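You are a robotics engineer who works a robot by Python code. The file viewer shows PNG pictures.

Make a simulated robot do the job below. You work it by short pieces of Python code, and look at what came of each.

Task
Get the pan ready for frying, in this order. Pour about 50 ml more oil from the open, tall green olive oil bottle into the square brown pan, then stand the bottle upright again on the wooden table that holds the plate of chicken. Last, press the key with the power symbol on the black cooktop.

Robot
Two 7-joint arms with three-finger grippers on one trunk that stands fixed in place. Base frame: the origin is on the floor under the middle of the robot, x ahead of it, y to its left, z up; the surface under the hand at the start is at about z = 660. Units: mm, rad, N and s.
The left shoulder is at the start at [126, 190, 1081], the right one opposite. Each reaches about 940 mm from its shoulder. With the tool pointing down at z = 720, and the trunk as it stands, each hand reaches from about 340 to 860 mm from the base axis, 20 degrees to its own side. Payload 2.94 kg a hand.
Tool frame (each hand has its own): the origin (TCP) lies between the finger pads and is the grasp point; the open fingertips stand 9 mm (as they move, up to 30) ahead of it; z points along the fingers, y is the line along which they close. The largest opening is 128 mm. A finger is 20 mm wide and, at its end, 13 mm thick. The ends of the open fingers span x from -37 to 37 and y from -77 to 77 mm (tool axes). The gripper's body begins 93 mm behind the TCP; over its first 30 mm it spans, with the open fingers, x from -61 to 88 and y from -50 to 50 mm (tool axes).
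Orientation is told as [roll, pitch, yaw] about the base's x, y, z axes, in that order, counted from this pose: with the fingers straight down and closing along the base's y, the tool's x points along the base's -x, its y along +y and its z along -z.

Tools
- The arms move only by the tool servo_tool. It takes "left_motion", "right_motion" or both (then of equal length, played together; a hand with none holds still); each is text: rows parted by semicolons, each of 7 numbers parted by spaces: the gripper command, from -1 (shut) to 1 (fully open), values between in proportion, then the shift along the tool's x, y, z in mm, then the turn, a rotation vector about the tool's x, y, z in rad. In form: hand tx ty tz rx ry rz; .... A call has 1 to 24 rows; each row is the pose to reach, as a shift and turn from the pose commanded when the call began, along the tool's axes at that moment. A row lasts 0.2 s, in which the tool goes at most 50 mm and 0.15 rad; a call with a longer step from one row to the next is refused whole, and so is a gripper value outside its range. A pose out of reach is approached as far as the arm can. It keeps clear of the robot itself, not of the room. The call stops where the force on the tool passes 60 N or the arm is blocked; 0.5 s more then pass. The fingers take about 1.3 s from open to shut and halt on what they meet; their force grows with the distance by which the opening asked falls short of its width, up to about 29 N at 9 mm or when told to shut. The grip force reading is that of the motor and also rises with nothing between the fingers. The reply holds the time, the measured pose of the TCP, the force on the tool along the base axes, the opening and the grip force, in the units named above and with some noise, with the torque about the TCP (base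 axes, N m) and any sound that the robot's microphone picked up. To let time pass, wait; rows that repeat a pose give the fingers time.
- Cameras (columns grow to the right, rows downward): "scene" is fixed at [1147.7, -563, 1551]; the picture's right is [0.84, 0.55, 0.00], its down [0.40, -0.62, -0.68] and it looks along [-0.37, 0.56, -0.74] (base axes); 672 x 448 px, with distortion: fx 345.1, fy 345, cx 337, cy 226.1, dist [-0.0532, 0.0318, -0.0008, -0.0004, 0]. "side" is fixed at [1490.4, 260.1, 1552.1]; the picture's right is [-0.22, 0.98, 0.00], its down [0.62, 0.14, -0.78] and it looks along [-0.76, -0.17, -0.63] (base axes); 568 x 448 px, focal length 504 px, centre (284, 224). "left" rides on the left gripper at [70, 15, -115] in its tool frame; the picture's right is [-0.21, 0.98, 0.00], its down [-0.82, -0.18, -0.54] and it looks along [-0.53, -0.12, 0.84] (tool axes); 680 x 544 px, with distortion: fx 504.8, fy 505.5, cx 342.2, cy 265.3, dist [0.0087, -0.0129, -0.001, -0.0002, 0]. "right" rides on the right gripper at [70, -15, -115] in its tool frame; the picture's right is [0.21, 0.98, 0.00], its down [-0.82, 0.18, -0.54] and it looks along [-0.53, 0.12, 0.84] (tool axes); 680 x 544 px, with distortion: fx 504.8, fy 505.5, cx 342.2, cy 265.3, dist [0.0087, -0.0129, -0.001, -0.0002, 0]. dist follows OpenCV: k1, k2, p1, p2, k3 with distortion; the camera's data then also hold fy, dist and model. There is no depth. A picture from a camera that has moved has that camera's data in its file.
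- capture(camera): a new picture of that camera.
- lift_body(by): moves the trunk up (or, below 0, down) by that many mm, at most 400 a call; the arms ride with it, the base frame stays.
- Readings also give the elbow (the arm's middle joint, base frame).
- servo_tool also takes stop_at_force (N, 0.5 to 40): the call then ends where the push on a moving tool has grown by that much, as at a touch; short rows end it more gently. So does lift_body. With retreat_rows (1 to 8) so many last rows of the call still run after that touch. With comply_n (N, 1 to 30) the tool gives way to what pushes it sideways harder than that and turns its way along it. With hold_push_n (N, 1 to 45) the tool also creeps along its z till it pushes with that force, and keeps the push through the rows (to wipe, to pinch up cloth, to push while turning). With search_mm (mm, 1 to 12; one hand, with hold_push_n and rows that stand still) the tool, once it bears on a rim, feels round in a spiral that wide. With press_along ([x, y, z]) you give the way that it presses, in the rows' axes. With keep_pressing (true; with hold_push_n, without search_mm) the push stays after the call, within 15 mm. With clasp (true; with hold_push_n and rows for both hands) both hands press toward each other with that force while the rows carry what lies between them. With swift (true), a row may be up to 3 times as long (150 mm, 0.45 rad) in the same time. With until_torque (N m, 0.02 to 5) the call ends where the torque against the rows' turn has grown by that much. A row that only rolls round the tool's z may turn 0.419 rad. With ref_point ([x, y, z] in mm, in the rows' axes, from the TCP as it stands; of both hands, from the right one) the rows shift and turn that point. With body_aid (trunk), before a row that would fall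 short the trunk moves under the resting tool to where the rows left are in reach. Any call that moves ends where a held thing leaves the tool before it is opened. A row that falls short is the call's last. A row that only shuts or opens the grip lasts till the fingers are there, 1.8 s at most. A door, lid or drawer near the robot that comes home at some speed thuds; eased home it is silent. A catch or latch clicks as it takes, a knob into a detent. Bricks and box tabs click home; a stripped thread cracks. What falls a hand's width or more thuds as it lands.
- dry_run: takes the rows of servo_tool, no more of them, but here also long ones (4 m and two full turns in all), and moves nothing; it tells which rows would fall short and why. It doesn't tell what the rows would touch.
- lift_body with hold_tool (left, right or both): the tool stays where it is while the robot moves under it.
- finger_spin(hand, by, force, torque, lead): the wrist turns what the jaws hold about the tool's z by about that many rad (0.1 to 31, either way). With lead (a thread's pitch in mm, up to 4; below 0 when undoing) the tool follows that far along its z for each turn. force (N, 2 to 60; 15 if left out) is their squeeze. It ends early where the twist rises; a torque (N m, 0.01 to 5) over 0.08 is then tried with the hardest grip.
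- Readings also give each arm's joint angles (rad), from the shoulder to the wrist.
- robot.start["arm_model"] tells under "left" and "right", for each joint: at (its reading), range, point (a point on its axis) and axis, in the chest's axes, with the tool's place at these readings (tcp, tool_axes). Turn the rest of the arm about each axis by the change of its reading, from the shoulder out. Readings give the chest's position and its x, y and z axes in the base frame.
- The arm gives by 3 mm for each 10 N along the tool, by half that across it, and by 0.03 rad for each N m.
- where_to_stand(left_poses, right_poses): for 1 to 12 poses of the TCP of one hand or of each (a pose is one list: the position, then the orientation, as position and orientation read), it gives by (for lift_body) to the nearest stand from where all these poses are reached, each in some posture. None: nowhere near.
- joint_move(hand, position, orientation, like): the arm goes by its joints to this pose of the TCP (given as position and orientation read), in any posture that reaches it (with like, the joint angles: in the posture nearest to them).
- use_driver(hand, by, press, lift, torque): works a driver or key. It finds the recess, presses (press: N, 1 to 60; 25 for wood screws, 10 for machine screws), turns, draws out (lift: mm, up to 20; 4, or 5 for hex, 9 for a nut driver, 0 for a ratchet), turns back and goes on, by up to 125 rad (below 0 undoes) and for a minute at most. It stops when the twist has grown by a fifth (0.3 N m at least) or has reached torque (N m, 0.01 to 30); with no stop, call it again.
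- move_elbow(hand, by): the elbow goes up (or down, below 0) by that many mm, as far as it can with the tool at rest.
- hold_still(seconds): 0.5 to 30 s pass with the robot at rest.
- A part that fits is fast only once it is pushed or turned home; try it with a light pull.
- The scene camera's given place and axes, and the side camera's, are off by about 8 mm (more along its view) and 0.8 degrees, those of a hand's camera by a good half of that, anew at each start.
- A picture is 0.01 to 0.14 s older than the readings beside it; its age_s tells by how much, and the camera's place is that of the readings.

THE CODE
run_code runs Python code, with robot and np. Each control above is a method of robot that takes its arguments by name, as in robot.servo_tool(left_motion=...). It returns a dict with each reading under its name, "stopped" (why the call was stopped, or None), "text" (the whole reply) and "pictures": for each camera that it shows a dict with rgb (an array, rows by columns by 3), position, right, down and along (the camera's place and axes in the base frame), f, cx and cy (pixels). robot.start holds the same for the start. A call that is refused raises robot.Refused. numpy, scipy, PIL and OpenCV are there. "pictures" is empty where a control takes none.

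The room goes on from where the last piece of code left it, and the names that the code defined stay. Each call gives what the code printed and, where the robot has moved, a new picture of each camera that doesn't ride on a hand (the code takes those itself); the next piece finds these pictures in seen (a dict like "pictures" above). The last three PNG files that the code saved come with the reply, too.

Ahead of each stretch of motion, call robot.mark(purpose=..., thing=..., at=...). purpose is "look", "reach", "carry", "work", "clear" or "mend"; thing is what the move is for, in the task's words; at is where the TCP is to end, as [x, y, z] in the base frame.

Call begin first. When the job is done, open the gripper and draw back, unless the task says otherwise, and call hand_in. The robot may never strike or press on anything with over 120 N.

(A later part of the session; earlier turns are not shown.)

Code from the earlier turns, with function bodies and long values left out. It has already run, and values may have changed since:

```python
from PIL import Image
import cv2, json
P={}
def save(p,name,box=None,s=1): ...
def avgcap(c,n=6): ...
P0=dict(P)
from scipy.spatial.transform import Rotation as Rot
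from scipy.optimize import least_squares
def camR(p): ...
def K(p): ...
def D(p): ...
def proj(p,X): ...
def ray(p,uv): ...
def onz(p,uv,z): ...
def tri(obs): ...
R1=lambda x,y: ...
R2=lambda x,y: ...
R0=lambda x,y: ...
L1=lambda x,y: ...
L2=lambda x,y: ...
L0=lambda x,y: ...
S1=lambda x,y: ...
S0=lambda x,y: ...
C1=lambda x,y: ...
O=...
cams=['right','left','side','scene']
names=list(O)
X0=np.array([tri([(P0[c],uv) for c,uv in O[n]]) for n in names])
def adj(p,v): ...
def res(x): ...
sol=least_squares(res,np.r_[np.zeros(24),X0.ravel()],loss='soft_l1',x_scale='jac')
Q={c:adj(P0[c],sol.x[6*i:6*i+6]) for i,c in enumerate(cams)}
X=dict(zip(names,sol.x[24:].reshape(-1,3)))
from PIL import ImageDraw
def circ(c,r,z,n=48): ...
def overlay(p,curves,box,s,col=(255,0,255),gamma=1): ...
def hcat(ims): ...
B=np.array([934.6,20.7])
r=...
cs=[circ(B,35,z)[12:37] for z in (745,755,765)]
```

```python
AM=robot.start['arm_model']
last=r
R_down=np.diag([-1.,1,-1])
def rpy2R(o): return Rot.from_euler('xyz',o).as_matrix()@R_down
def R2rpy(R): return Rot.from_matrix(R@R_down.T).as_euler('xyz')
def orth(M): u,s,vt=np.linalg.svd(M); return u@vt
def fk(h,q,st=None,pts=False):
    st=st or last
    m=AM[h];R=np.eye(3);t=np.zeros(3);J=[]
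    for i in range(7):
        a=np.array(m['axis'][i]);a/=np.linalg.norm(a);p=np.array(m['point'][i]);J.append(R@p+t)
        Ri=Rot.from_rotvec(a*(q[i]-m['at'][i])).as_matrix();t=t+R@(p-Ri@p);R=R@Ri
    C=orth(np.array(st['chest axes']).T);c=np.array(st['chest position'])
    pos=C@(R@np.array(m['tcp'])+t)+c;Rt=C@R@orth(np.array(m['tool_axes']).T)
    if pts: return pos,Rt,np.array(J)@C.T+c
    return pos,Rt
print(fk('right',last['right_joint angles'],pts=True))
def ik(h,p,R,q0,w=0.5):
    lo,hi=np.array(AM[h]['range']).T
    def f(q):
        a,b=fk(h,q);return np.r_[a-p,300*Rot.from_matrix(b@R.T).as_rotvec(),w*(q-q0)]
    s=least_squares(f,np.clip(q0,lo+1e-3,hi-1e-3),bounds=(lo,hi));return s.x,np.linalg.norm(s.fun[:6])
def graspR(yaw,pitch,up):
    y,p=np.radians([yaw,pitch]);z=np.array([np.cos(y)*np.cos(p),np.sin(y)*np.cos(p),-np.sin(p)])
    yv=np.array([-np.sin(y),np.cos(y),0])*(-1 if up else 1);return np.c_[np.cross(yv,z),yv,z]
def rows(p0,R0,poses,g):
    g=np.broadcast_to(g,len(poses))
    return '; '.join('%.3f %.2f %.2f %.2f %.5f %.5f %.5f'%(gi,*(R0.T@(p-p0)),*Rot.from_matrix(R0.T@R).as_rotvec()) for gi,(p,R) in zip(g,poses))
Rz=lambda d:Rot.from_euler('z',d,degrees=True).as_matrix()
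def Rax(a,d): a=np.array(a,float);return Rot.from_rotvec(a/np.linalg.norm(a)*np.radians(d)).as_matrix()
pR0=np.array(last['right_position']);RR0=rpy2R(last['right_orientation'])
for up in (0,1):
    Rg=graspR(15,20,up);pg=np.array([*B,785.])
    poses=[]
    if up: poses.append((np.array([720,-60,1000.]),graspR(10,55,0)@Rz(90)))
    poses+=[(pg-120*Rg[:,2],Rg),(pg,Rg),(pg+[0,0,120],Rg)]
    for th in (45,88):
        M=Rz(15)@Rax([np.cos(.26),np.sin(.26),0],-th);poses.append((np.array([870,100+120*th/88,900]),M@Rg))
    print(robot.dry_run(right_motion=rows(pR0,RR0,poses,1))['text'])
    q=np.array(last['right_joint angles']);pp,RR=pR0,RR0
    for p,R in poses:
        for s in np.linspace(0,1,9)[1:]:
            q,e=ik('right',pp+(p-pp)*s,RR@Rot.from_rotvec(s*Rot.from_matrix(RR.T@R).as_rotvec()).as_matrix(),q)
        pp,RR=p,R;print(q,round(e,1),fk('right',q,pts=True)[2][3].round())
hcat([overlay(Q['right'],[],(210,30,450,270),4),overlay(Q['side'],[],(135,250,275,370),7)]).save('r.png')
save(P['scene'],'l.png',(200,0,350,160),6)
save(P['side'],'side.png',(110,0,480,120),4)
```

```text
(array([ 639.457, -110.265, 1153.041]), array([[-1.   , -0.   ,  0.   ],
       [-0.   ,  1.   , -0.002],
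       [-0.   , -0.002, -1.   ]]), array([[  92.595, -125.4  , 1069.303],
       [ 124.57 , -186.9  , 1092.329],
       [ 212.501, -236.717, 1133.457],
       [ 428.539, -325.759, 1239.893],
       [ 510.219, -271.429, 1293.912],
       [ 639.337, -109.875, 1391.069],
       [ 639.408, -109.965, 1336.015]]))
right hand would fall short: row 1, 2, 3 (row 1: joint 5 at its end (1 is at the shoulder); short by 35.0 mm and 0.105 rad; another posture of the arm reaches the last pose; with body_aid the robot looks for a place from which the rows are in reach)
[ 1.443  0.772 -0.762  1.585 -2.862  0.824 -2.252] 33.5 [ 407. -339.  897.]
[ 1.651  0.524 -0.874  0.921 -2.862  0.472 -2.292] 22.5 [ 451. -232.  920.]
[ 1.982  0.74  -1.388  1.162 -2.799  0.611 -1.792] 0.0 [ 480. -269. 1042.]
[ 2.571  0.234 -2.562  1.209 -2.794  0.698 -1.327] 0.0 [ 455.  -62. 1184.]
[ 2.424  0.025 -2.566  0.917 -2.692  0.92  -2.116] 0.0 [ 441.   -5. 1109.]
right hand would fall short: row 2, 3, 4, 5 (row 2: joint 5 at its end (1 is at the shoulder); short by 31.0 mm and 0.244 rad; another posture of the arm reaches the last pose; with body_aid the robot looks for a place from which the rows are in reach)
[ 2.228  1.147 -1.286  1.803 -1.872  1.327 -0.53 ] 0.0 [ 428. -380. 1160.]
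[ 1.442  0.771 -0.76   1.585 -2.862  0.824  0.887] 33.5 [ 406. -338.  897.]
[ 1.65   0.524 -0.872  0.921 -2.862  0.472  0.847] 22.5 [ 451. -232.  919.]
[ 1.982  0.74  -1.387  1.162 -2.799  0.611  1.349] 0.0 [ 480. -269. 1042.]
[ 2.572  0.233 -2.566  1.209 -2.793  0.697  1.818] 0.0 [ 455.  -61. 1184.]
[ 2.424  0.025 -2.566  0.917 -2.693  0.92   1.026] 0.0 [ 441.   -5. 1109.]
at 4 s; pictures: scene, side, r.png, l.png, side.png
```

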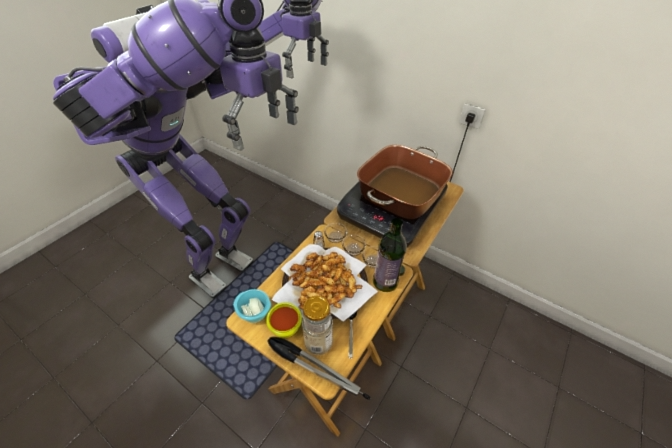

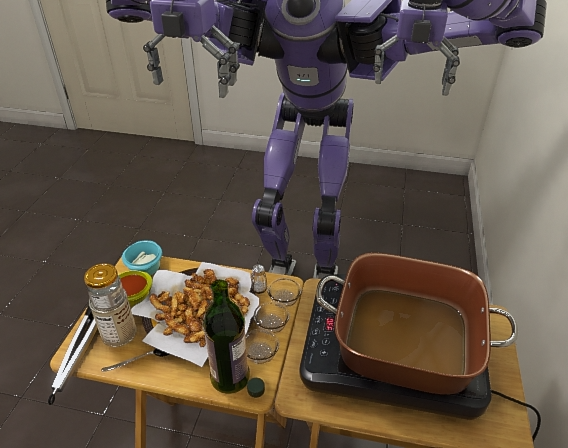

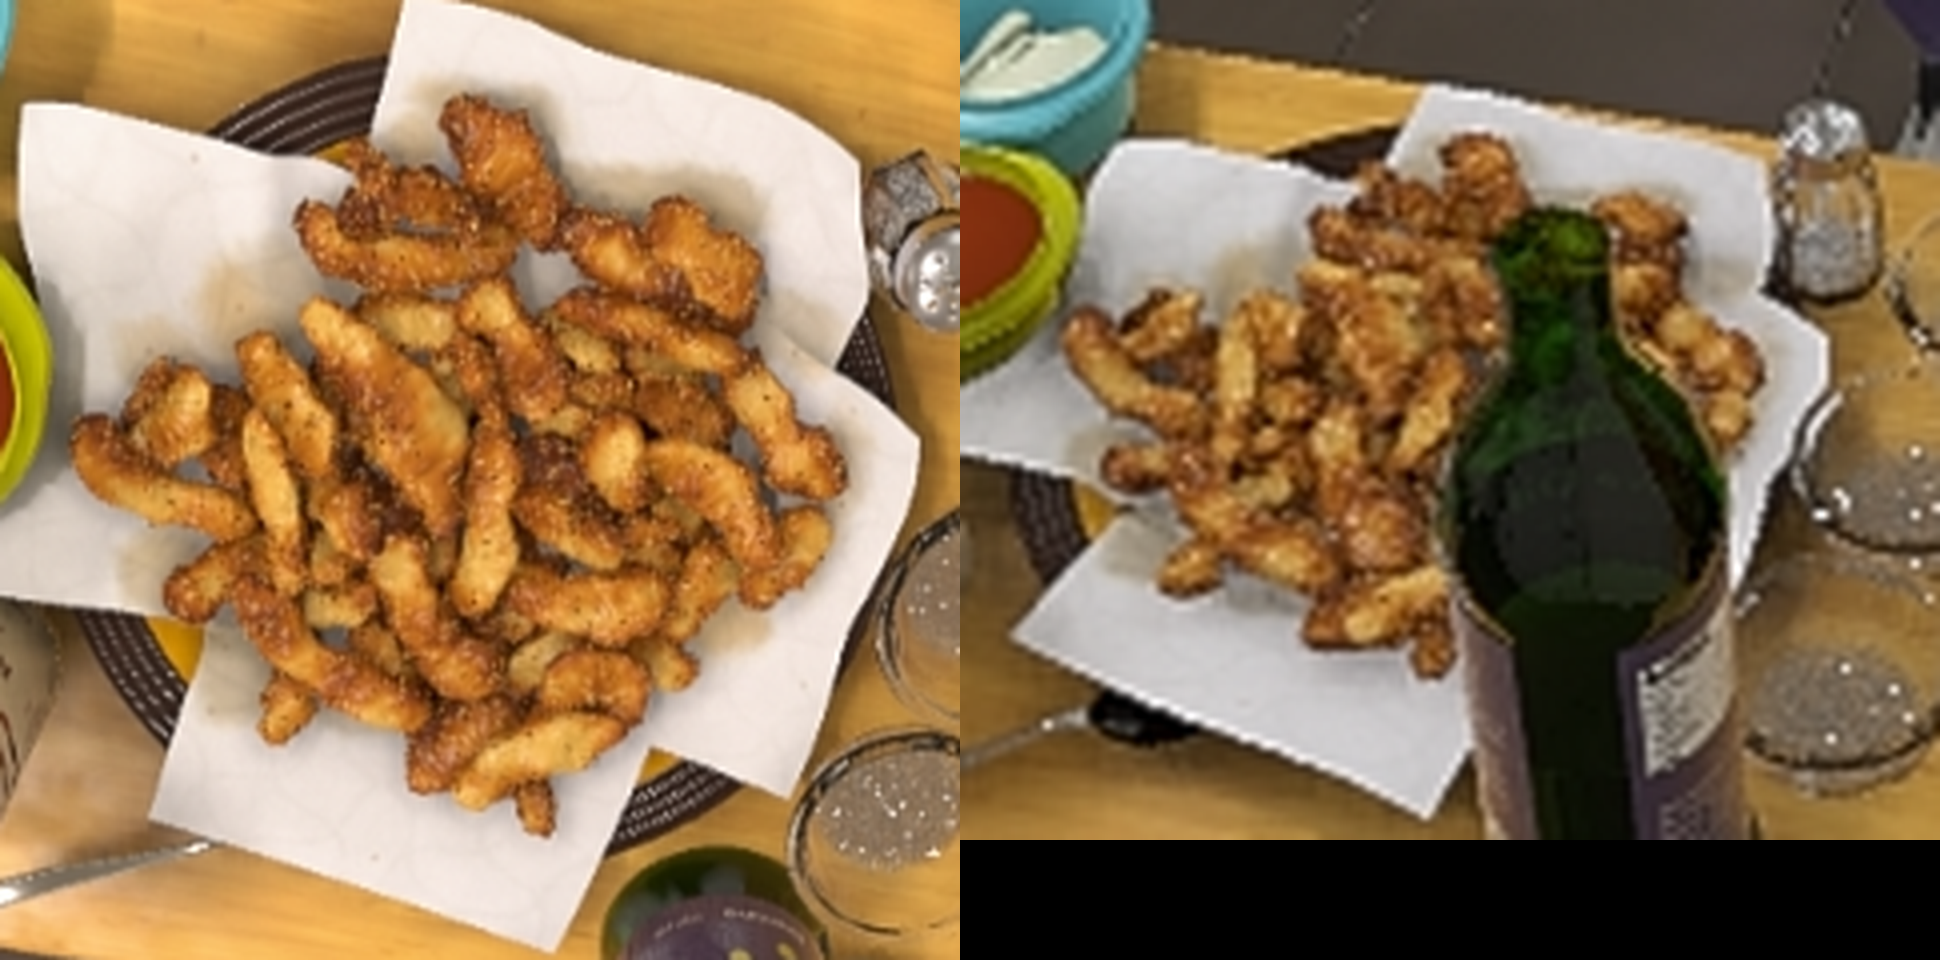

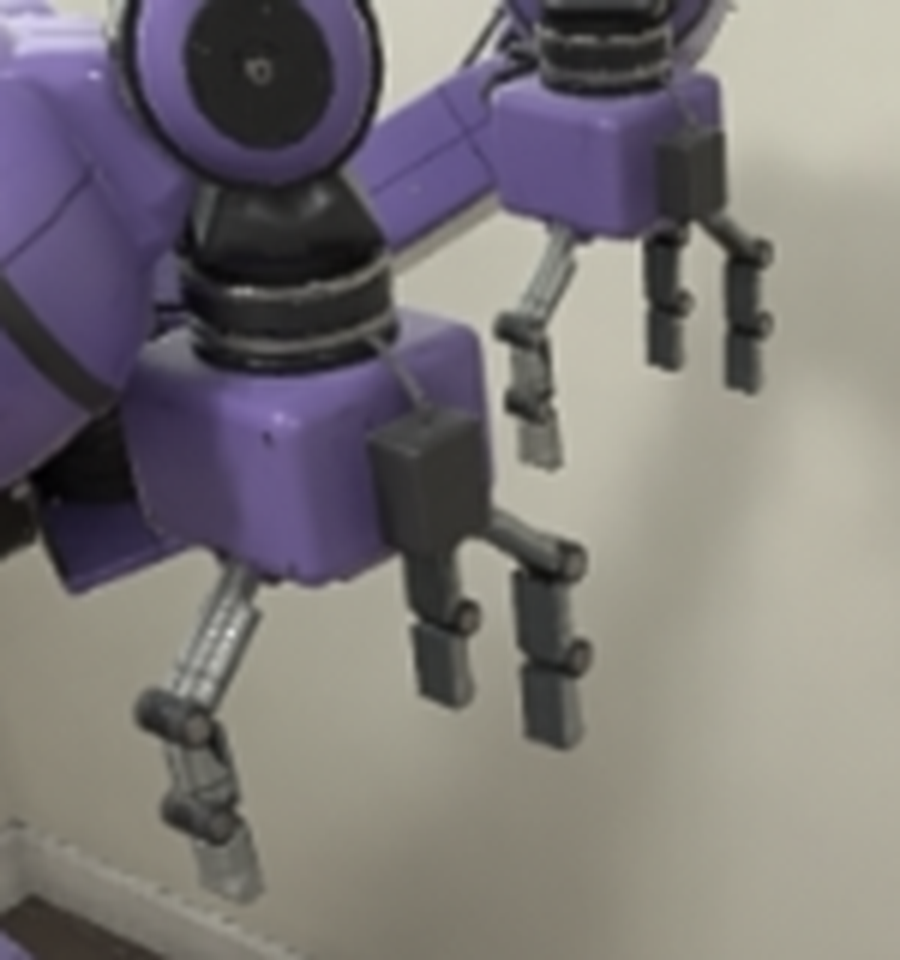

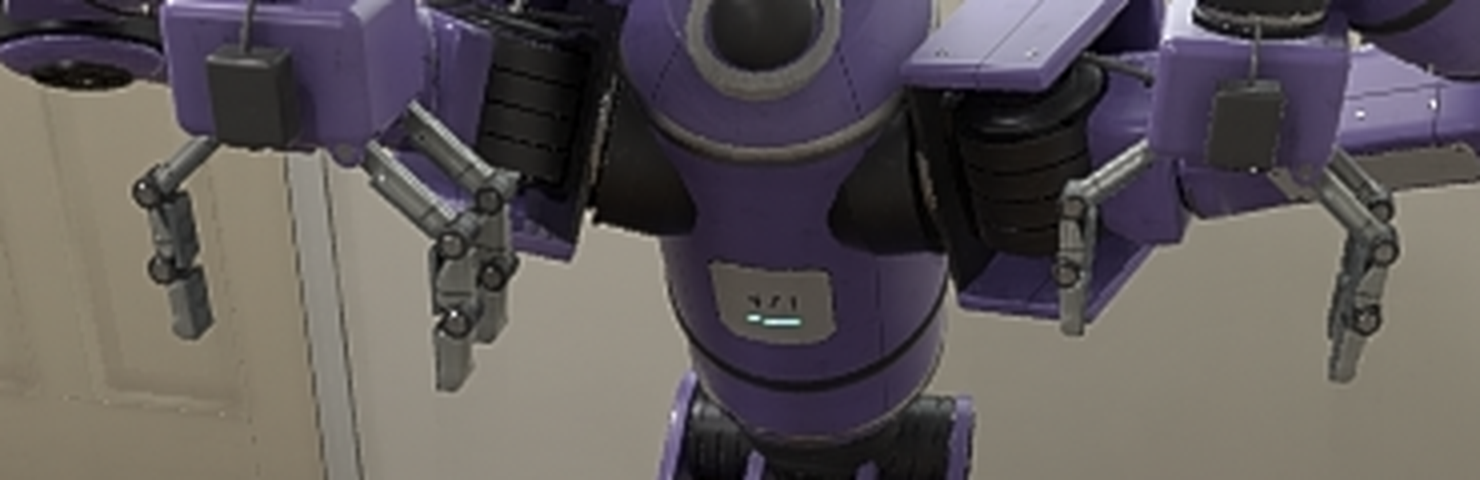

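```python
A=lambda x,y:(Q['right'],(210+x/4,30+y/4)); Bs=lambda x,y:(Q['side'],(135+(x-960)/7,250+y/7))
for a,b in [((475,605),(1400,460)),((320,310),(1310,270)),((260,420),(1238,315)),((470,795),(1358,630)),((535,825),(1432,665)),((95,430),(1085,320)),((810,530),(1730,410))]:
    print(tri([A(*a),Bs(*b)]).round())
def pourpose(Rg,zg,th,phi,roll,mouth):
    # bottle axis tilted by th toward azimuth phi (0 = +y); roll about its own axis
    M=Rz(phi)@Rax([1,0,0],-th)@Rz(roll)
    return np.array(mouth)-M@np.array([0,0,925.6-zg]),M@Rg
for up in (0,1):
  for yaw in (5,-5,-12):
   for phi in (0,15):
    Rg=graspR(yaw,20,up);pg=np.array([*B,785.])
    poses=[]
    if up: poses.append((np.array([720,-60,1000.]),graspR(0,55,0)@Rz(90)))
    poses+=[(pg-120*Rg[:,2],Rg),(pg,Rg),(pg+[0,0,120],Rg)]
    poses+=[pourpose(Rg,785,45,phi/2,-yaw/2,[850,220,1020]),pourpose(Rg,785,88,phi,-yaw+5,[815,345,900])]
    poses+=poses[-2:-6:-1]
    print(up,yaw,phi,robot.dry_run(right_motion=rows(pR0,RR0,poses,1))['text'])
```

```text
[819. -90. 682.]
[ 742. -151.  675.]
[ 774. -163.  684.]
[884. -78. 682.]
[891. -54. 681.]
[ 787. -210.  684.]
[774.   6. 680.]
0 5 0 right hand would fall short: row 5 (row 5: the arm would meet the robot's body; short by 38.0 mm and 0.314 rad; another posture of the arm reaches the last pose; with body_aid the robot looks for a place from which the rows are in reach)
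0 5 15 right hand would fall short: row 5 (row 5: the arm would meet the robot's body; short by 6.0 mm and 0.052 rad; another posture of the arm reaches the last pose; with body_aid the robot looks for a place from which the rows are in reach)
0 -5 0 right hand would fall short: row 5 (row 5: the arm would meet the robot's body; short by 38.0 mm and 0.332 rad; another posture of the arm reaches the last pose; with body_aid the robot looks for a place from which the rows are in reach)
0 -5 15 every row is in reach
0 -12 0 right hand would fall short: row 5 (row 5: the arm would meet the robot's body; short by 32.0 mm and 0.262 rad; another posture of the arm reaches the last pose; with body_aid the robot looks for a place from which the rows are in reach)
0 -12 15 every row is in reach
1 5 0 right hand would fall short: row 2, 6 (row 2: joint 5 at its end (1 is at the shoulder); short by 44.0 mm and 0.332 rad; another posture of the arm reaches the last pose; with body_aid the robot looks for a place from which the rows are in reach)
1 5 15 right hand would fall short: row 2, 6 (row 2: joint 5 at its end (1 is at the shoulder); short by 44.0 mm and 0.332 rad; another posture of the arm reaches the last pose; with body_aid the robot looks for a place from which the rows are in reach)
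1 -5 0 right hand would fall short: row 2, 3, 4, 5, 6, 8, 9, 10 (row 2: joint 7 at its end (1 is at the shoulder); short by 82.0 mm and 1.728 rad; another posture of the arm reaches the last pose; with body_aid the robot looks for a place from which the rows are in reach)
1 -5 15 right hand would fall short: row 2, 3, 4, 5, 8, 9, 10 (row 2: joint 7 at its end (1 is at the shoulder); short by 82.0 mm and 1.728 rad; another posture of the arm reaches the last pose; with body_aid the robot looks for a place from which the rows are in reach)
1 -12 0 right hand would fall short: row 2, 3, 4, 5, 6, 8, 9, 10 (row 2: joint 7 at its end (1 is at the shoulder); short by 92.0 mm and 1.815 rad; another posture of the arm reaches the last pose; with body_aid the robot looks for a place from which the rows are in reach)
1 -12 15 right hand would fall short: row 2, 3, 4, 5, 8, 9, 10 (row 2: joint 7 at its end (1 is at the shoulder); short by 92.0 mm and 1.815 rad; another posture of the arm reaches the last pose; with body_aid the robot looks for a place from which the rows are in reach)
at 4 s; pictures: scene, side
```

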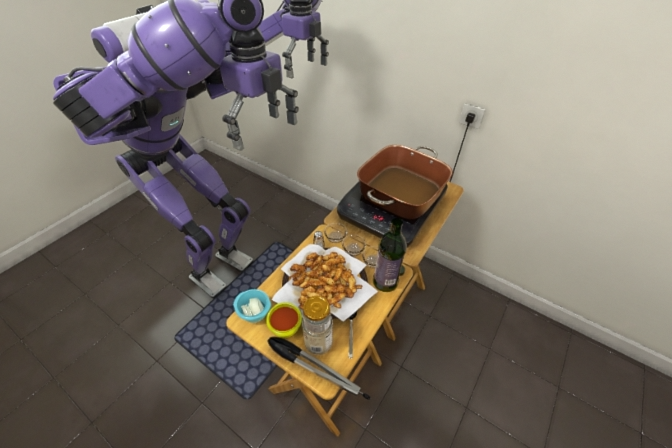

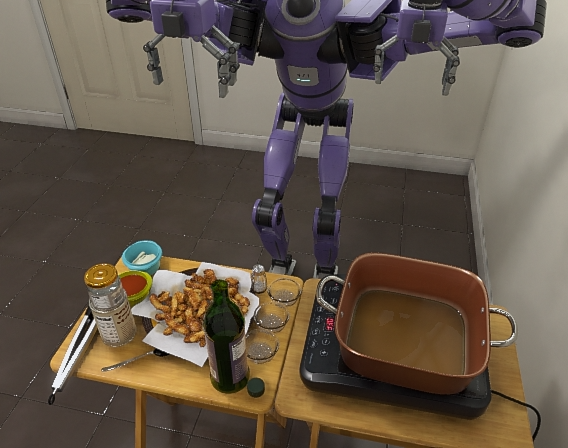

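```python
def avgf(c,n=16):
    ps=[robot.capture(camera=c)['pictures'][c] for i in range(n)]
    p=dict(ps[-1]); p['flt']=np.mean([q['rgb'].astype(np.float32) for q in ps],0);p['rgb']=p['flt'].round().astype(np.uint8)
    for k in ['position','right','down','along']: p[k]=np.mean([q[k] for q in ps],0)
    return p
BASE={c:avgf(c) for c in ['side','scene','left']}
for yaw in (3,0,-3):
  for phi in (22,30):
   for roll in (0,8):
    Rg=graspR(yaw,18,0);pg=np.array([*B,785.])
    poses=[(np.array([700,-30,950.]),graspR(0,50,0)),(pg-90*Rg[:,2],Rg),(pg,Rg),(pg+[0,0,90],Rg)]
    poses+=[pourpose(Rg,785,15,phi/3,0,[915,90,1065]),pourpose(Rg,785,45,phi*.7,roll/2,[860,245,1040]),pourpose(Rg,785,72,phi,roll,[820,335,960]),pourpose(Rg,785,90,phi,roll,[820,335,895])]
    poses+=poses[-2:-9:-1]
    print(yaw,phi,roll,poses[7][0].round(),poses[7][1][:,2],robot.dry_run(right_motion=rows(pR0,RR0,poses,1))['text'])
```

```text
3 22 0 [873. 205. 895.] [ 0.996  0.069 -0.05 ] every row is in reach
3 22 8 [873. 205. 895.] [ 0.981  0.063 -0.181] every row is in reach
3 30 0 [890. 213. 895.] [ 0.977  0.207 -0.05 ] every row is in reach
3 30 8 [890. 213. 895.] [ 0.963  0.199 -0.181] every row is in reach
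0 22 0 [873. 205. 895.] [ 0.998  0.07  -0.   ] every row is in reach
0 22 8 [873. 205. 895.] [ 0.989  0.066 -0.132] every row is in reach
0 30 0 [890. 213. 895.] [ 0.978  0.208 -0.   ] every row is in reach
0 30 8 [890. 213. 895.] [ 0.97   0.203 -0.132] every row is in reach
-3 22 0 [873. 205. 895.] [0.996 0.069 0.05 ] every row is in reach
-3 22 8 [873. 205. 895.] [ 0.994  0.068 -0.083] every row is in reach
-3 30 0 [890. 213. 895.] [0.977 0.207 0.05 ] every row is in reach
-3 30 8 [890. 213. 895.] [ 0.975  0.206 -0.083] every row is in reach
at 4 s; pictures: scene, side
```

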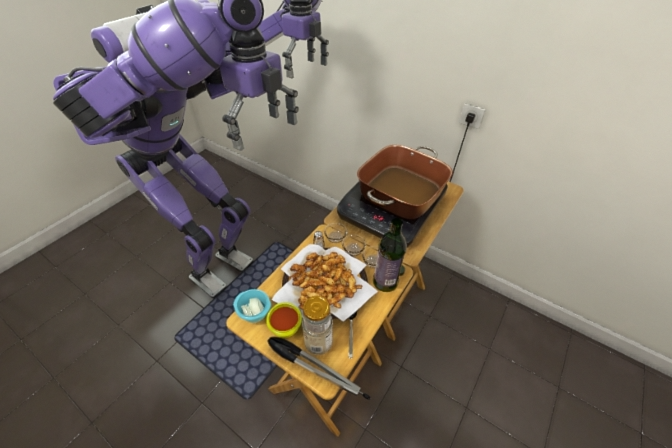

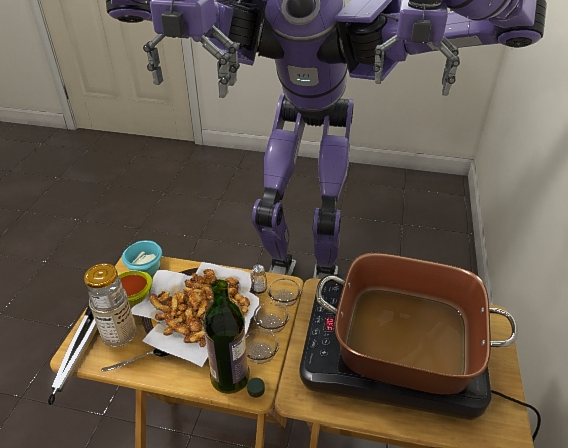

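```python
from math import comb
def bez(C,s):
    C=np.array(C,float);n=len(C)-1;return sum(comb(n,i)*s**i*(1-s)**(n-i)*C[i] for i in range(n+1))
def slerp(Ra,Rb,s): return Ra@Rot.from_rotvec(s*Rot.from_matrix(Ra.T@Rb).as_rotvec()).as_matrix()
def ease(n): t=np.arange(1,n+1)/n;return t*t*(3-2*t)
cmd={'right':(pR0.copy(),RR0.copy()),'left':(np.array(last['left_position']),rpy2R(last['left_orientation']))}
def steps(h,poses):
    pp=[cmd[h]]+list(poses)
    return max(np.linalg.norm(a[0]-b[0]) for a,b in zip(pp,pp[1:])),max(Rot.from_matrix(a[1].T@b[1]).magnitude() for a,b in zip(pp,pp[1:]))
def dry(h,poses,g=1): return robot.dry_run(**{h+'_motion':rows(*cmd[h],poses,g)})['text']
def go(h,poses,g,quiet=False,**kw):
    global last
    r=robot.servo_tool(**{h+'_motion':rows(*cmd[h],poses,g)},**kw);last=r
    pm,Rm=np.array(r[h+'_position']),rpy2R(r[h+'_orientation'])
    cmd[h]=(pm,Rm) if r['stopped'] else (poses[-1][0].copy(),poses[-1][1].copy())
    if not quiet: print(r['text']);print('err',pm-poses[-1][0],Rot.from_matrix(Rm@poses[-1][1].T).as_rotvec())
    return r
Rg=graspR(0,18,0);pg=np.array([B[0]-2,B[1],785.]);ppre=pg-85*Rg[:,2]
poses=[(bez([pR0,[685,-65,1040],[745,21,865],ppre],s),slerp(RR0,Rg,s)) for s in ease(17)]
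t=dry('right',poses);print(steps('right',poses),t)
if 'every row' in t:
    robot.mark(purpose='reach',thing='olive oil bottle',at=pg.tolist())
    r=go('right',poses,1)
    p1=avgf('right',4)
    cs=[circ(B,38,657),circ(B,37.5,692),circ(B,37.5,817),circ(B,14,893),circ(B,14,925.6)]
    overlay(p1,cs,(0,0,680,544),1.6,gamma=.7).save('r.png')
```

```text
(np.float64(41.150767451111115), 0.11075185174063751) every row is in reach
time_s: 7.4
left_position: [428.6, 300.3, 1103.1]
left_orientation: [0.0, 0.0, -0.001]
left_wrist_force: [-0.2, -0.4, 0.3]
left_wrist_torque: [0.01, 0.01, -0.01]
left_grip_width: 128.1
left_gripper_force: 0.1
left_joint angles: [1.976, 1.813, -0.658, 2.065, 2.136, -2.005, 0.937]
left_elbow: [232.2, 521.3, 1184.2]
right_position: [813.4, 17.6, 834.3]
right_orientation: [0.001, -1.094, -0.002]
right_wrist_force: [0.3, 0.4, 0.5]
right_wrist_torque: [0.0, -0.02, 0.0]
right_grip_width: 127.9
right_gripper_force: 0.0
right_joint angles: [2.07, 0.766, -1.67, 1.58, -2.789, 1.148, -1.342]
right_elbow: [480.6, -273.1, 1068.2]
right joints allow a turn about the tool's z of: [4.538, 0.0]
trunk travel left (down, up): [-283.0, 264.0]
chest position: [76.4, -0.2, 1082.8]
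chest axes: [[0.8156, 0.0001, -0.5786], [0.0, 1.0, 0.0001], [0.5786, -0.0001, 0.8156]]
stops so far: 1
stopped in row 15 (right hand): the arm was blocked (arm near the robot's body); the commanded pose is now the measured one
err [-38.36   -3.1    23.034] [ 0.001  0.163 -0.001]
at 7 s; pictures: scene, side, r.png
```

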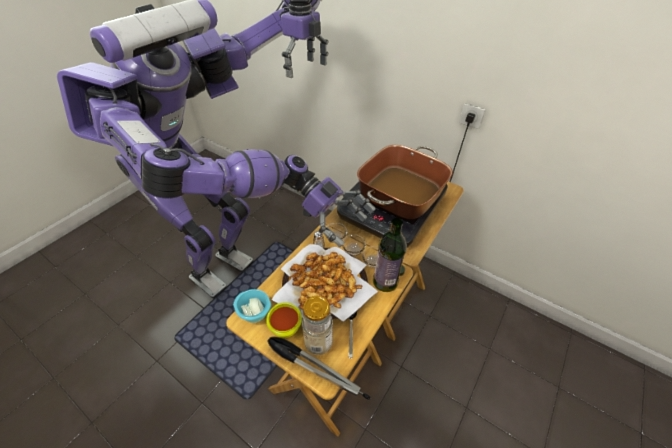

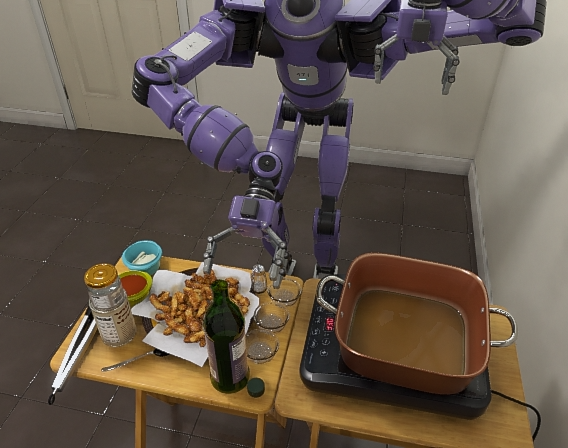

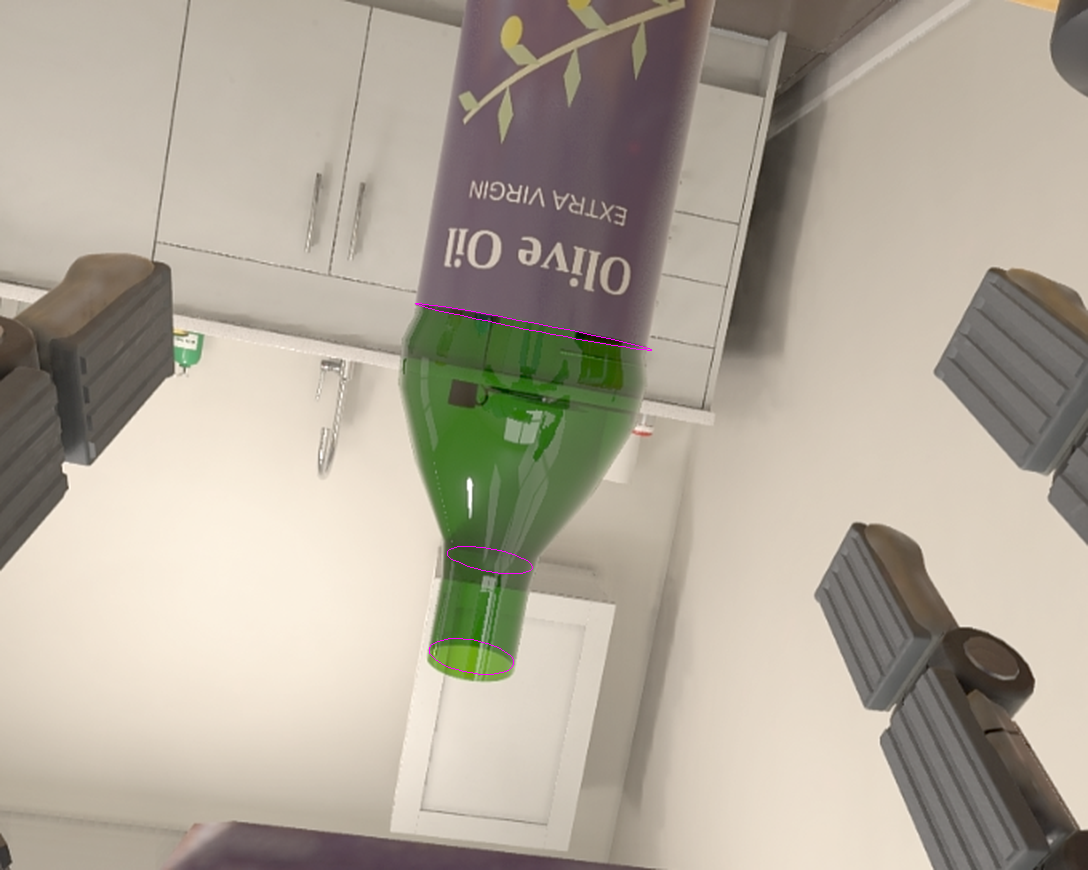

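```python
p0_,R0_=cmd['right']
for yaw,pitch in [(0,18),(0,22),(-5,18),(-5,22),(-10,20),(0,27)]:
    Rg=graspR(yaw,pitch,0);pg=np.array([*B,785.])
    poses=[(bez([p0_,pg-60*Rg[:,2],pg],s),slerp(R0_,Rg,s)) for s in np.linspace(0,1,7)[1:]]
    phi=28;roll=5-yaw
    poses+=[(pg+[0,0,90],Rg),pourpose(Rg,785,15,phi/3,0,[915,90,1065]),pourpose(Rg,785,45,phi*.7,roll/2,[860,245,1040]),pourpose(Rg,785,72,phi,roll,[820,335,960]),pourpose(Rg,785,90,phi,roll,[820,335,895])]
    poses+=poses[-2:-12:-1]
    print(yaw,pitch,dry('right',poses))
    q=np.array(last['right_joint angles']);pp,RR=cmd['right']
    for i,(p,R) in enumerate(poses[:11]):
        for s in np.linspace(0,1,4)[1:]:
            q,e=ik('right',pp+(p-pp)*s,slerp(RR,R,s),q)
        pp,RR=p,R
        if i in(2,5,6,8,10):print('   ',i,q,round(e,1),fk('right',q,pts=True)[2][3].round())
save(seen['scene'],'l.png',(40,0,400,260),4)
```

```text
0 18 right hand would fall short: row 4, 5, 6, 7, 8, 9, 10, 11, 12, 13, 14, 15, 16, 17, 18 (row 4: the arm would meet the robot's body; short by 21.0 mm and 0.035 rad; another posture of the arm reaches the last pose; with body_aid the robot looks for a place from which the rows are in reach)
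    2 [ 2.084  0.633 -1.815  1.275 -2.862  0.965 -1.217] 0.0 [ 488. -226. 1057.]
    5 [ 2.101  0.436 -2.063  0.886 -2.862  0.751 -1.011] 0.0 [ 487. -160. 1039.]
    6 [ 2.263  0.543 -2.054  1.068 -2.733  0.792 -1.117] 0.0 [ 491. -182. 1109.]
    8 [ 2.508  0.328 -2.303  1.111 -2.604  0.758 -1.741] 0.0 [ 468.  -92. 1176.]
    10 [ 2.412  0.044 -2.566  0.871 -2.651  0.814 -2.223] 0.0 [ 445.  -12. 1109.]
0 22 right hand would fall short: row 8, 9, 10, 11, 12, 13, 14 (row 8: the arm would meet the robot's body; short by 22.0 mm and 0.105 rad; another posture of the arm reaches the last pose; with body_aid the robot looks for a place from which the rows are in reach)
    2 [ 2.024  0.65  -1.68   1.272 -2.849  0.972 -1.351] 0.0 [ 485. -236. 1041.]
    5 [ 2.011  0.487 -1.768  0.889 -2.862  0.751 -1.301] 0.0 [ 485. -182. 1017.]
    6 [ 2.146  0.594 -1.751  1.057 -2.717  0.823 -1.418] 0.0 [ 491. -206. 1078.]
    8 [ 2.383  0.396 -1.992  1.077 -2.601  0.867 -2.061] 0.0 [ 480. -118. 1142.]
    10 [ 2.315  0.102 -2.28   0.812 -2.737  0.91  -2.467] 0.0 [ 456.  -31. 1084.]
-5 18 right hand would fall short: row 8, 9, 10, 11, 12, 13, 14, 15 (row 8: the arm would meet the robot's body; short by 51.0 mm and 0.244 rad; another posture of the arm reaches the last pose; with body_aid the robot looks for a place from which the rows are in reach)
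    2 [ 2.048  0.611 -1.743  1.25  -2.862  1.02  -1.266] 0.0 [ 487. -221. 1044.]
    5 [ 2.037  0.411 -1.891  0.825 -2.862  0.838 -1.15 ] 0.0 [ 483. -154. 1017.]
    6 [ 2.18   0.528 -1.865  1.019 -2.745  0.909 -1.257] 0.0 [ 491. -180. 1081.]
    8 [ 2.41   0.377 -2.103  1.102 -2.7    0.865 -1.865] 0.0 [ 478. -112. 1148.]
    10 [ 2.362  0.111 -2.387  0.874 -2.761  0.853 -2.334] 0.0 [ 456.  -33. 1100.]
-5 22 right hand would fall short: row 9, 10, 11, 12, 13, 14 (row 9: the arm would meet the robot's body; short by 63.0 mm and 0.367 rad; another posture of the arm reaches the last pose; with body_aid the robot looks for a place from which the rows are in reach)
    2 [ 2.026  0.621 -1.677  1.247 -2.831  1.016 -1.346] 0.0 [ 486. -226. 1039.]
    5 [ 1.98   0.438 -1.679  0.828 -2.858  0.836 -1.356] 0.0 [ 481. -166. 1004.]
    6 [ 2.104  0.55  -1.647  1.007 -2.734  0.927 -1.467] 0.0 [ 490. -193. 1061.]
    8 [ 2.323  0.398 -1.887  1.066 -2.685  0.938 -2.091] 0.0 [ 484. -122. 1123.]
    10 [ 2.282  0.129 -2.181  0.813 -2.807  0.927 -2.523] 0.0 [ 460.  -40. 1076.]
-10 20 right hand would fall short: row 8, 9, 10, 11, 12, 13, 14 (row 8: the arm would meet the robot's body; short by 17.0 mm and 0.07 rad; another posture of the arm reaches the last pose; with body_aid the robot looks for a place from which the rows are in reach)
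    2 [ 2.023  0.588 -1.676  1.218 -2.84   1.064 -1.323] 0.0 [ 487. -214. 1034.]
    5 [ 1.979  0.368 -1.696  0.741 -2.862  0.905 -1.31 ] 0.0 [ 477. -142.  997.]
    6 [ 2.103  0.491 -1.657  0.946 -2.757  1.007 -1.413] 0.0 [ 489. -172. 1055.]
    8 [ 2.312  0.39  -1.902  1.07  -2.761  0.964 -2.012] 0.0 [ 484. -121. 1117.]
    10 [ 2.292  0.149 -2.194  0.847 -2.838  0.906 -2.486] 0.0 [ 462.  -46. 1081.]
0 27 right hand would fall short: row 10, 11, 12, 13 (row 10: the arm would meet the robot's body; short by 64.0 mm and 0.454 rad; another posture of the arm reaches the last pose; with body_aid the robot looks for a place from which the rows are in reach)
    2 [ 2.04   0.653 -1.675  1.262 -2.772  0.955 -1.404] 0.0 [ 486. -236. 1047.]
    5 [ 2.003  0.495 -1.678  0.872 -2.726  0.736 -1.493] 0.0 [ 485. -184. 1018.]
    6 [ 2.129  0.596 -1.655  1.026 -2.587  0.823 -1.604] 0.0 [ 491. -207. 1074.]
    8 [ 2.349  0.375 -1.882  1.013 -2.515  0.932 -2.227] 0.0 [ 481. -112. 1130.]
    10 [ 2.262  0.06  -2.184  0.704 -2.71   0.968 -2.597] 0.0 [ 449.  -21. 1063.]
at 7 s; pictures: scene, side, l.png
```

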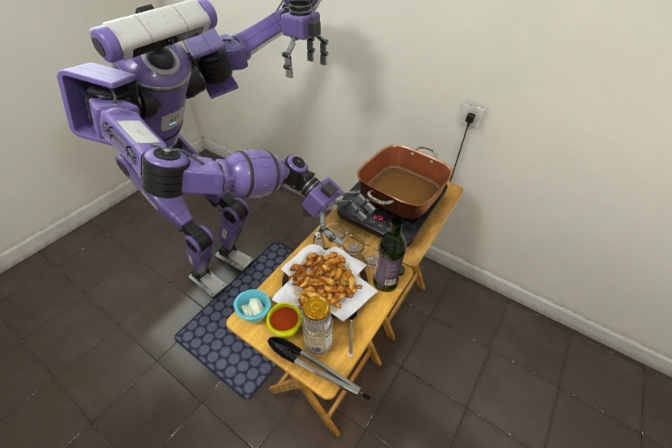

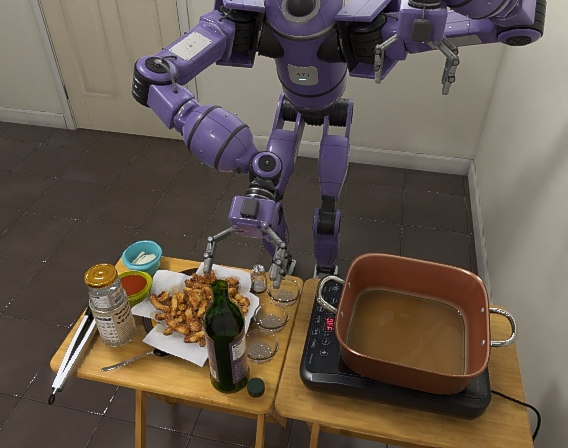

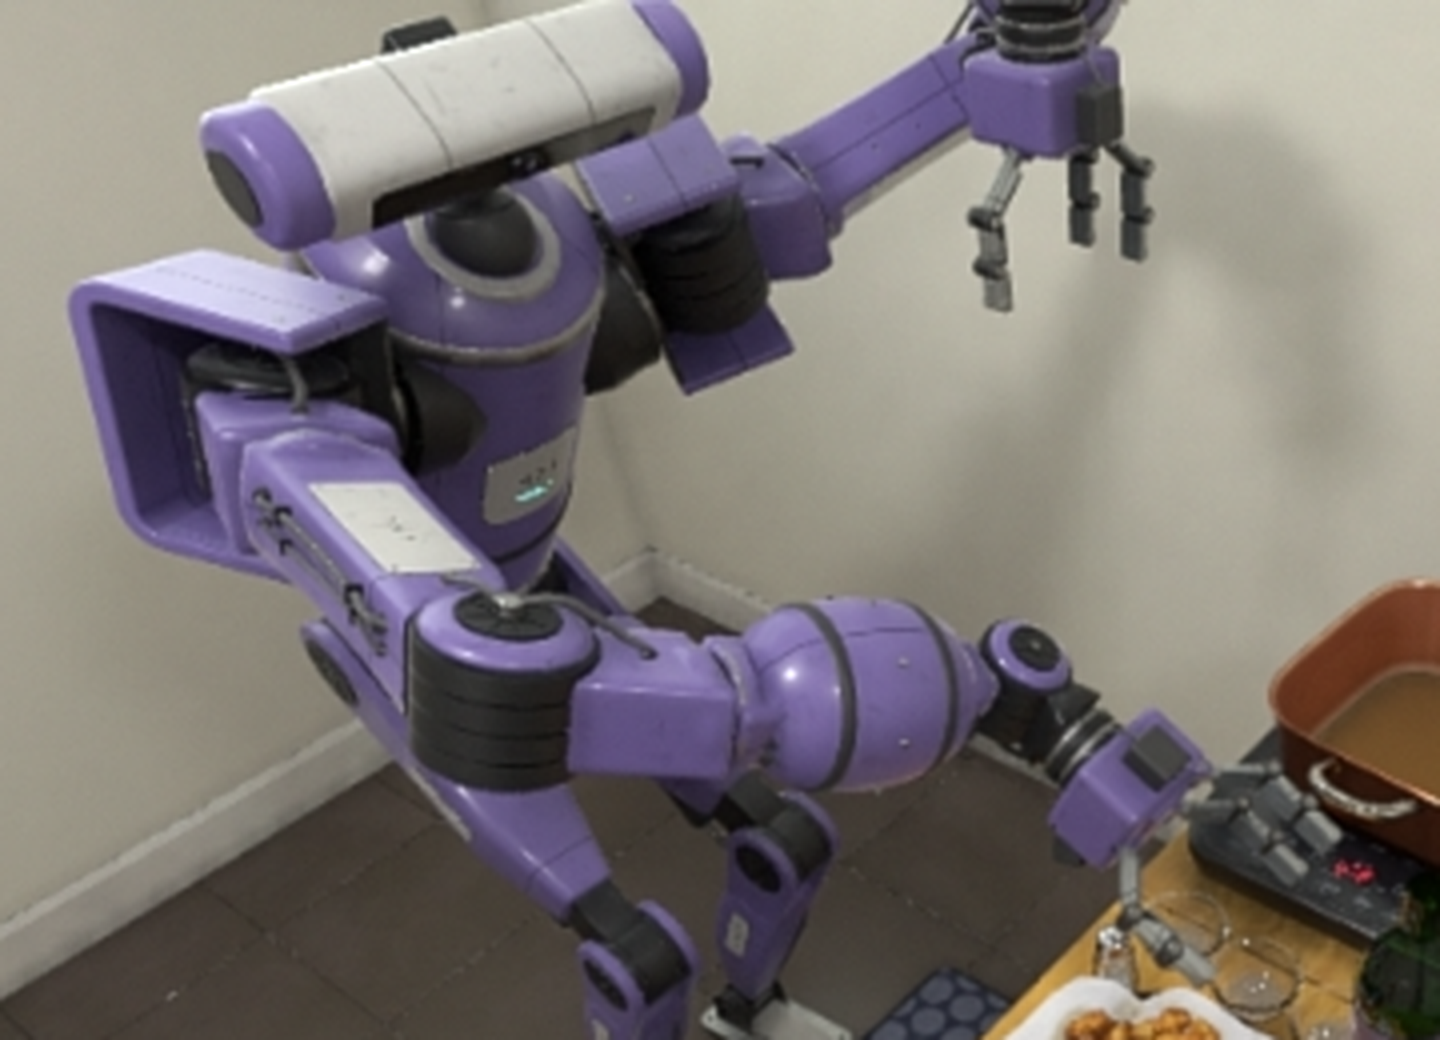

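```python
q0=np.array(last['right_joint angles'])
def trackq(poses,q=None,h='right'):
    q=np.array(last[h+'_joint angles']) if q is None else q;pp,RR=fk(h,q);out=[]
    for p,R in poses:
        for s in np.linspace(0,1,4)[1:]: q,e=ik(h,pp+(p-pp)*s,slerp(RR,R,s),q)
        pp,RR=p,R;out.append(q)
    return np.array(out)
for i in range(3):
    for sg in (1,-1):
        e=np.eye(3)[i]*sg
        ps=[(p0_+100*e,R0_)];print('T',e,trackq(ps)[0],dry('right',ps)[:120])
        ps=[(p0_,R0_@Rax(e,30))];print('R',e,trackq(ps)[0],dry('right',ps)[:120])
```

```text
T [1. 0. 0.] [ 2.072  0.614 -1.662  1.108 -2.684  0.86  -1.506] every row is in reach
R [1. 0. 0.] [ 2.101  0.412 -1.681  1.155 -2.611  1.602 -1.409] every row is in reach
T [-1. -0. -0.] [ 2.056  0.827 -1.684  1.925 -2.841  1.416 -1.231] every row is in reach
R [-1. -0. -0.] [ 1.663  0.946 -1.167  1.587 -2.767  0.506 -1.839] right hand would fall short: row 1 (row 1: the arm would meet the robot's body; short by 0.0 mm and 0.349 rad; another p
T [0. 1. 0.] [ 2.097  0.513 -1.645  1.359 -2.733  1.193 -1.37 ] every row is in reach
R [0. 1. 0.] [ 2.142  0.722 -1.53   1.285 -2.01   1.123 -1.944] every row is in reach
T [-0. -1. -0.] [ 2.037  0.998 -1.696  1.706 -2.846  1.042 -1.338] every row is in reach
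R [-0. -1. -0.] [ 2.382  0.305 -2.566  1.455 -2.862  1.416 -0.392] right hand would fall short: row 1 (row 1: the arm would meet the robot's body; short by 0.0 mm and 0.454 rad; another p
T [0. 0. 1.] [ 2.213  0.841 -1.615  1.653 -2.614  1.192 -1.464] every row is in reach
R [0. 0. 1.] [ 1.949  0.766 -1.495  1.577 -2.845  1.188 -0.945] every row is in reach
T [-0. -0. -1.] [ 2.073  0.62  -1.958  1.416 -2.862  1.042 -1.05 ] every row is in reach
R [-0. -0. -1.] [ 2.188  0.743 -1.847  1.576 -2.734  1.103 -1.738] every row is in reach
at 7 s; pictures: scene, side
```

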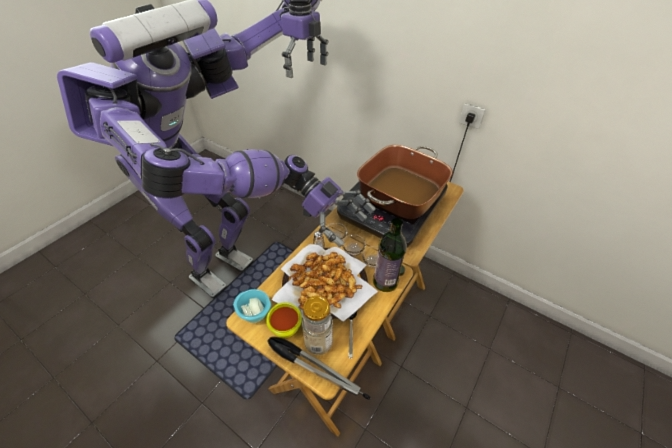

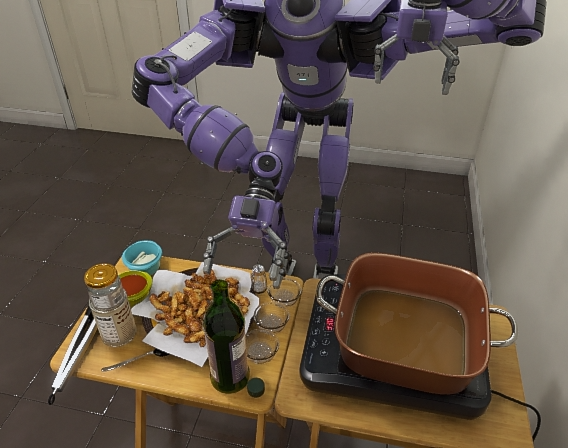

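```python
def ikq1(p,R,q1,qi):
    def f(v):
        a,b=fk('right',np.r_[q1,v]);return np.r_[a-p,300*Rot.from_matrix(b@R.T).as_rotvec()]
    s=least_squares(f,qi[1:],method='lm');return np.r_[q1,s.x],np.linalg.norm(s.fun)
for yaw in (-5,5,15):
  for pitch in (22,27,30):
    Rg=graspR(yaw,pitch,0)
    print(yaw,pitch,*[ikq1(np.array([*B,z]),Rg,2.0,q0)[0].round(2) for z in (790,870)])
for phi in (30,45,60):
  for roll in (20,35,50):
    p,R=pourpose(graspR(0,27,0),790,86,phi,roll,[810,325,890])
    q,e=ikq1(p,R,2.0,np.array([2,.1,-1.5,.7,-2.5,.9,-2.6]));print(phi,roll,p.round(),R[:,2],q.round(2),round(e))
```

```text
-5 22 [ 2.    0.44 -1.71  0.84 -2.83  0.84 -1.34] [ 2.    0.54 -1.44  1.   -2.85  0.96 -1.59]
-5 27 [ 2.    0.45 -1.64  0.83 -2.71  0.82 -1.5 ] [ 2.    0.53 -1.37  0.97 -2.74  0.96 -1.72]
-5 30 [ 2.    0.45 -1.59  0.81 -2.64  0.82 -1.6 ] [ 2.    0.53 -1.32  0.94 -2.68  0.97 -1.81]
5 22 [ 2.    0.54 -1.74  0.94 -2.92  0.68 -1.33] [ 2.    0.64 -1.48  1.09 -2.83  0.78 -1.62]
5 27 [ 2.    0.55 -1.67  0.92 -2.74  0.66 -1.53] [ 2.    0.63 -1.41  1.05 -2.68  0.79 -1.8 ]
5 30 [ 2.    0.54 -1.63  0.9  -2.63  0.66 -1.66] [ 2.    0.62 -1.37  1.03 -2.6   0.81 -1.9 ]
15 22 [ 2.    0.61 -1.76  0.97 -3.02  0.48 -1.28] [ 2.    0.71 -1.51  1.11 -2.8   0.57 -1.69]
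15 27 [ 2.    0.61 -1.7   0.95 -2.75  0.46 -1.59] [ 2.    0.7  -1.44  1.08 -2.58  0.59 -1.94]
15 30 [ 2.    0.61 -1.66  0.93 -2.58  0.46 -1.77] [ 2.    0.69 -1.4   1.05 -2.47  0.62 -2.07]
30 20 [878. 208. 881.] [ 0.941  0.045 -0.336] [ 2.    0.2  -1.28  0.83 -3.01  1.01 -3.33] 0
30 35 [878. 208. 881.] [ 0.841  0.004 -0.541] [ 2.    0.08 -0.92  0.65 -2.94  1.07 -3.82] 0
30 50 [878. 208. 881.] [ 0.699 -0.065 -0.713] [ 2.   -0.15 -0.    0.49 -3.54  1.15 -4.34] 20
45 20 [906. 229. 881.] [ 0.897  0.287 -0.336] [ 2.    0.22 -1.26  0.72 -2.93  0.64 -3.52] 0
45 35 [906. 229. 881.] [ 0.811  0.221 -0.541] [ 2.    0.03 -0.62  0.46 -2.94  0.77 -4.26] 0
45 50 [906. 229. 881.] [ 0.692  0.118 -0.713] [ 2.   -0.1  -0.    0.46 -3.34  0.99 -4.64] 30
60 20 [927. 257. 881.] [ 0.792  0.509 -0.336] [ 2.   -0.04 -0.01  0.21 -2.76  0.28 -5.04] 2
60 35 [927. 257. 881.] [ 0.726  0.423 -0.541] [ 2.   -0.05 -0.    0.34 -2.99  0.61 -4.94] 20
60 50 [927. 257. 881.] [ 0.637  0.293 -0.713] [ 2.   -0.06 -0.    0.43 -3.09  0.87 -4.98] 49
at 7 s; pictures: none, as the robot has not moved
```

```python
import itertools
HP=np.array([[x,y,z] for x in(-37,37) for y in(-85,85) for z in(9,-55)]+[[x,y,z] for x in(-61,92) for y in(-50,50) for z in(-93,-150)]+[[x,y,-238] for x in(-45,45) for y in(-45,45)],float)
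def dbox(Pn,lo,hi): return np.linalg.norm(np.maximum(0,np.maximum(np.array(lo)-Pn,Pn-np.array(hi))),axis=1).min()
def dcyl(Pn,c,r,z): return np.hypot(np.maximum(0,np.linalg.norm(Pn[:,:2]-c,axis=1)-r),np.maximum(0,Pn[:,2]-z)).min()
def clear(p,R):
    Pn=p+HP@R.T
    return np.array([dbox(Pn,[600,-400,0],[1000,600,725]),dbox(Pn,[665,165,0],[950,550,815]),dcyl(Pn,B,39,928),dcyl(Pn,[882,-252],45,842)])
for yaw,pitch,pe in [(20,15,[820,-21,830]),(20,15,[820,-21,870]),(28,15,[825,-37,830]),(28,15,[825,-37,870]),(35,15,[830,-52,830]),(35,15,[830,-52,860])]:
  for q1 in (1.7,1.85,2.0):
    qe,e=ikq1(np.array(pe,float),graspR(yaw,pitch,0),q1,np.array([2,.8,-1.4,1.5,-.5,-.6,2.0]))
    if qe[6]>3: qe[6]-=2*np.pi
    path=[fk('right',q0+(qe-q0)*s) for s in np.linspace(0,1,31)]
    print(yaw,pe,qe.round(2),round(e),'minz',round(min(p[2] for p,R in path)),'maxy',round(max(p[1] for p,R in path)),np.min([clear(*x) for x in path],0).round())
```

```text
20 [820, -21, 830] [ 1.7   0.97 -1.35  1.64 -0.16 -0.72  1.68] 0 minz 742 maxy 163 [  0.   6.  43. 110.]
20 [820, -21, 830] [ 1.85  0.99 -1.57  1.64 -0.2  -0.74  1.88] 0 minz 741 maxy 153 [  0.  14.  44. 110.]
20 [820, -21, 830] [ 2.    0.97 -1.79  1.64 -0.23 -0.77  2.08] 0 minz 738 maxy 145 [  0.  17.  46. 110.]
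20 [820, -21, 870] [ 1.7   1.   -1.25  1.7  -0.03 -0.73  1.54] 0 minz 753 maxy 170 [  0.   0.  43. 110.]
20 [820, -21, 870] [ 1.85  1.02 -1.47  1.7  -0.08 -0.74  1.74] 0 minz 753 maxy 159 [  0.  10.  43. 110.]
20 [820, -21, 870] [ 2.    1.02 -1.69  1.7  -0.12 -0.76  1.92] 0 minz 751 maxy 150 [  0.  16.  44. 110.]
28 [825, -37, 830] [ 1.7   1.04 -1.36  1.6  -0.23 -0.47  1.74] 0 minz 736 maxy 122 [ 0. 24. 42. 87.]
28 [825, -37, 830] [ 1.85  1.05 -1.59  1.6  -0.36 -0.51  2.  ] 0 minz 735 maxy 109 [ 0. 12. 44. 87.]
28 [825, -37, 830] [ 2.    1.04 -1.82  1.59 -0.45 -0.56  2.23] 0 minz 734 maxy 100 [ 0.  0. 45. 87.]
28 [825, -37, 870] [ 1.7   1.07 -1.27  1.65 -0.04 -0.48  1.53] 0 minz 747 maxy 132 [ 0. 27. 41. 87.]
28 [825, -37, 870] [ 1.85  1.09 -1.49  1.65 -0.17 -0.5   1.8 ] 0 minz 747 maxy 117 [ 0. 31. 42. 87.]
28 [825, -37, 870] [ 2.    1.09 -1.71  1.65 -0.29 -0.52  2.04] 0 minz 747 maxy 106 [ 0. 16. 44. 87.]
35 [830, -52, 830] [ 1.7   1.08 -1.37  1.52 -0.42 -0.25  1.91] 0 minz 731 maxy 80 [ 0. 12. 42. 64.]
35 [830, -52, 830] [ 1.85  1.09 -1.6   1.52 -0.67 -0.32  2.29] 0 minz 732 maxy 63 [ 0. 26. 43. 64.]
35 [830, -52, 830] [ 2.    1.07 -1.84  1.52 -0.8  -0.4   2.55] 0 minz 732 maxy 53 [ 0. 33. 44. 64.]
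35 [830, -52, 860] [ 1.7   1.11 -1.3   1.56 -0.13 -0.25  1.61] 0 minz 738 maxy 93 [ 0. 14. 42. 64.]
35 [830, -52, 860] [ 1.85  1.13 -1.53  1.57 -0.46 -0.28  2.06] 0 minz 741 maxy 71 [ 0. 20. 43. 64.]
35 [830, -52, 860] [ 2.    1.12 -1.76  1.56 -0.66 -0.35  2.38] 0 minz 743 maxy 57 [ 0. 30. 44. 64.]
at 7 s; pictures: none, as the robot has not moved
```

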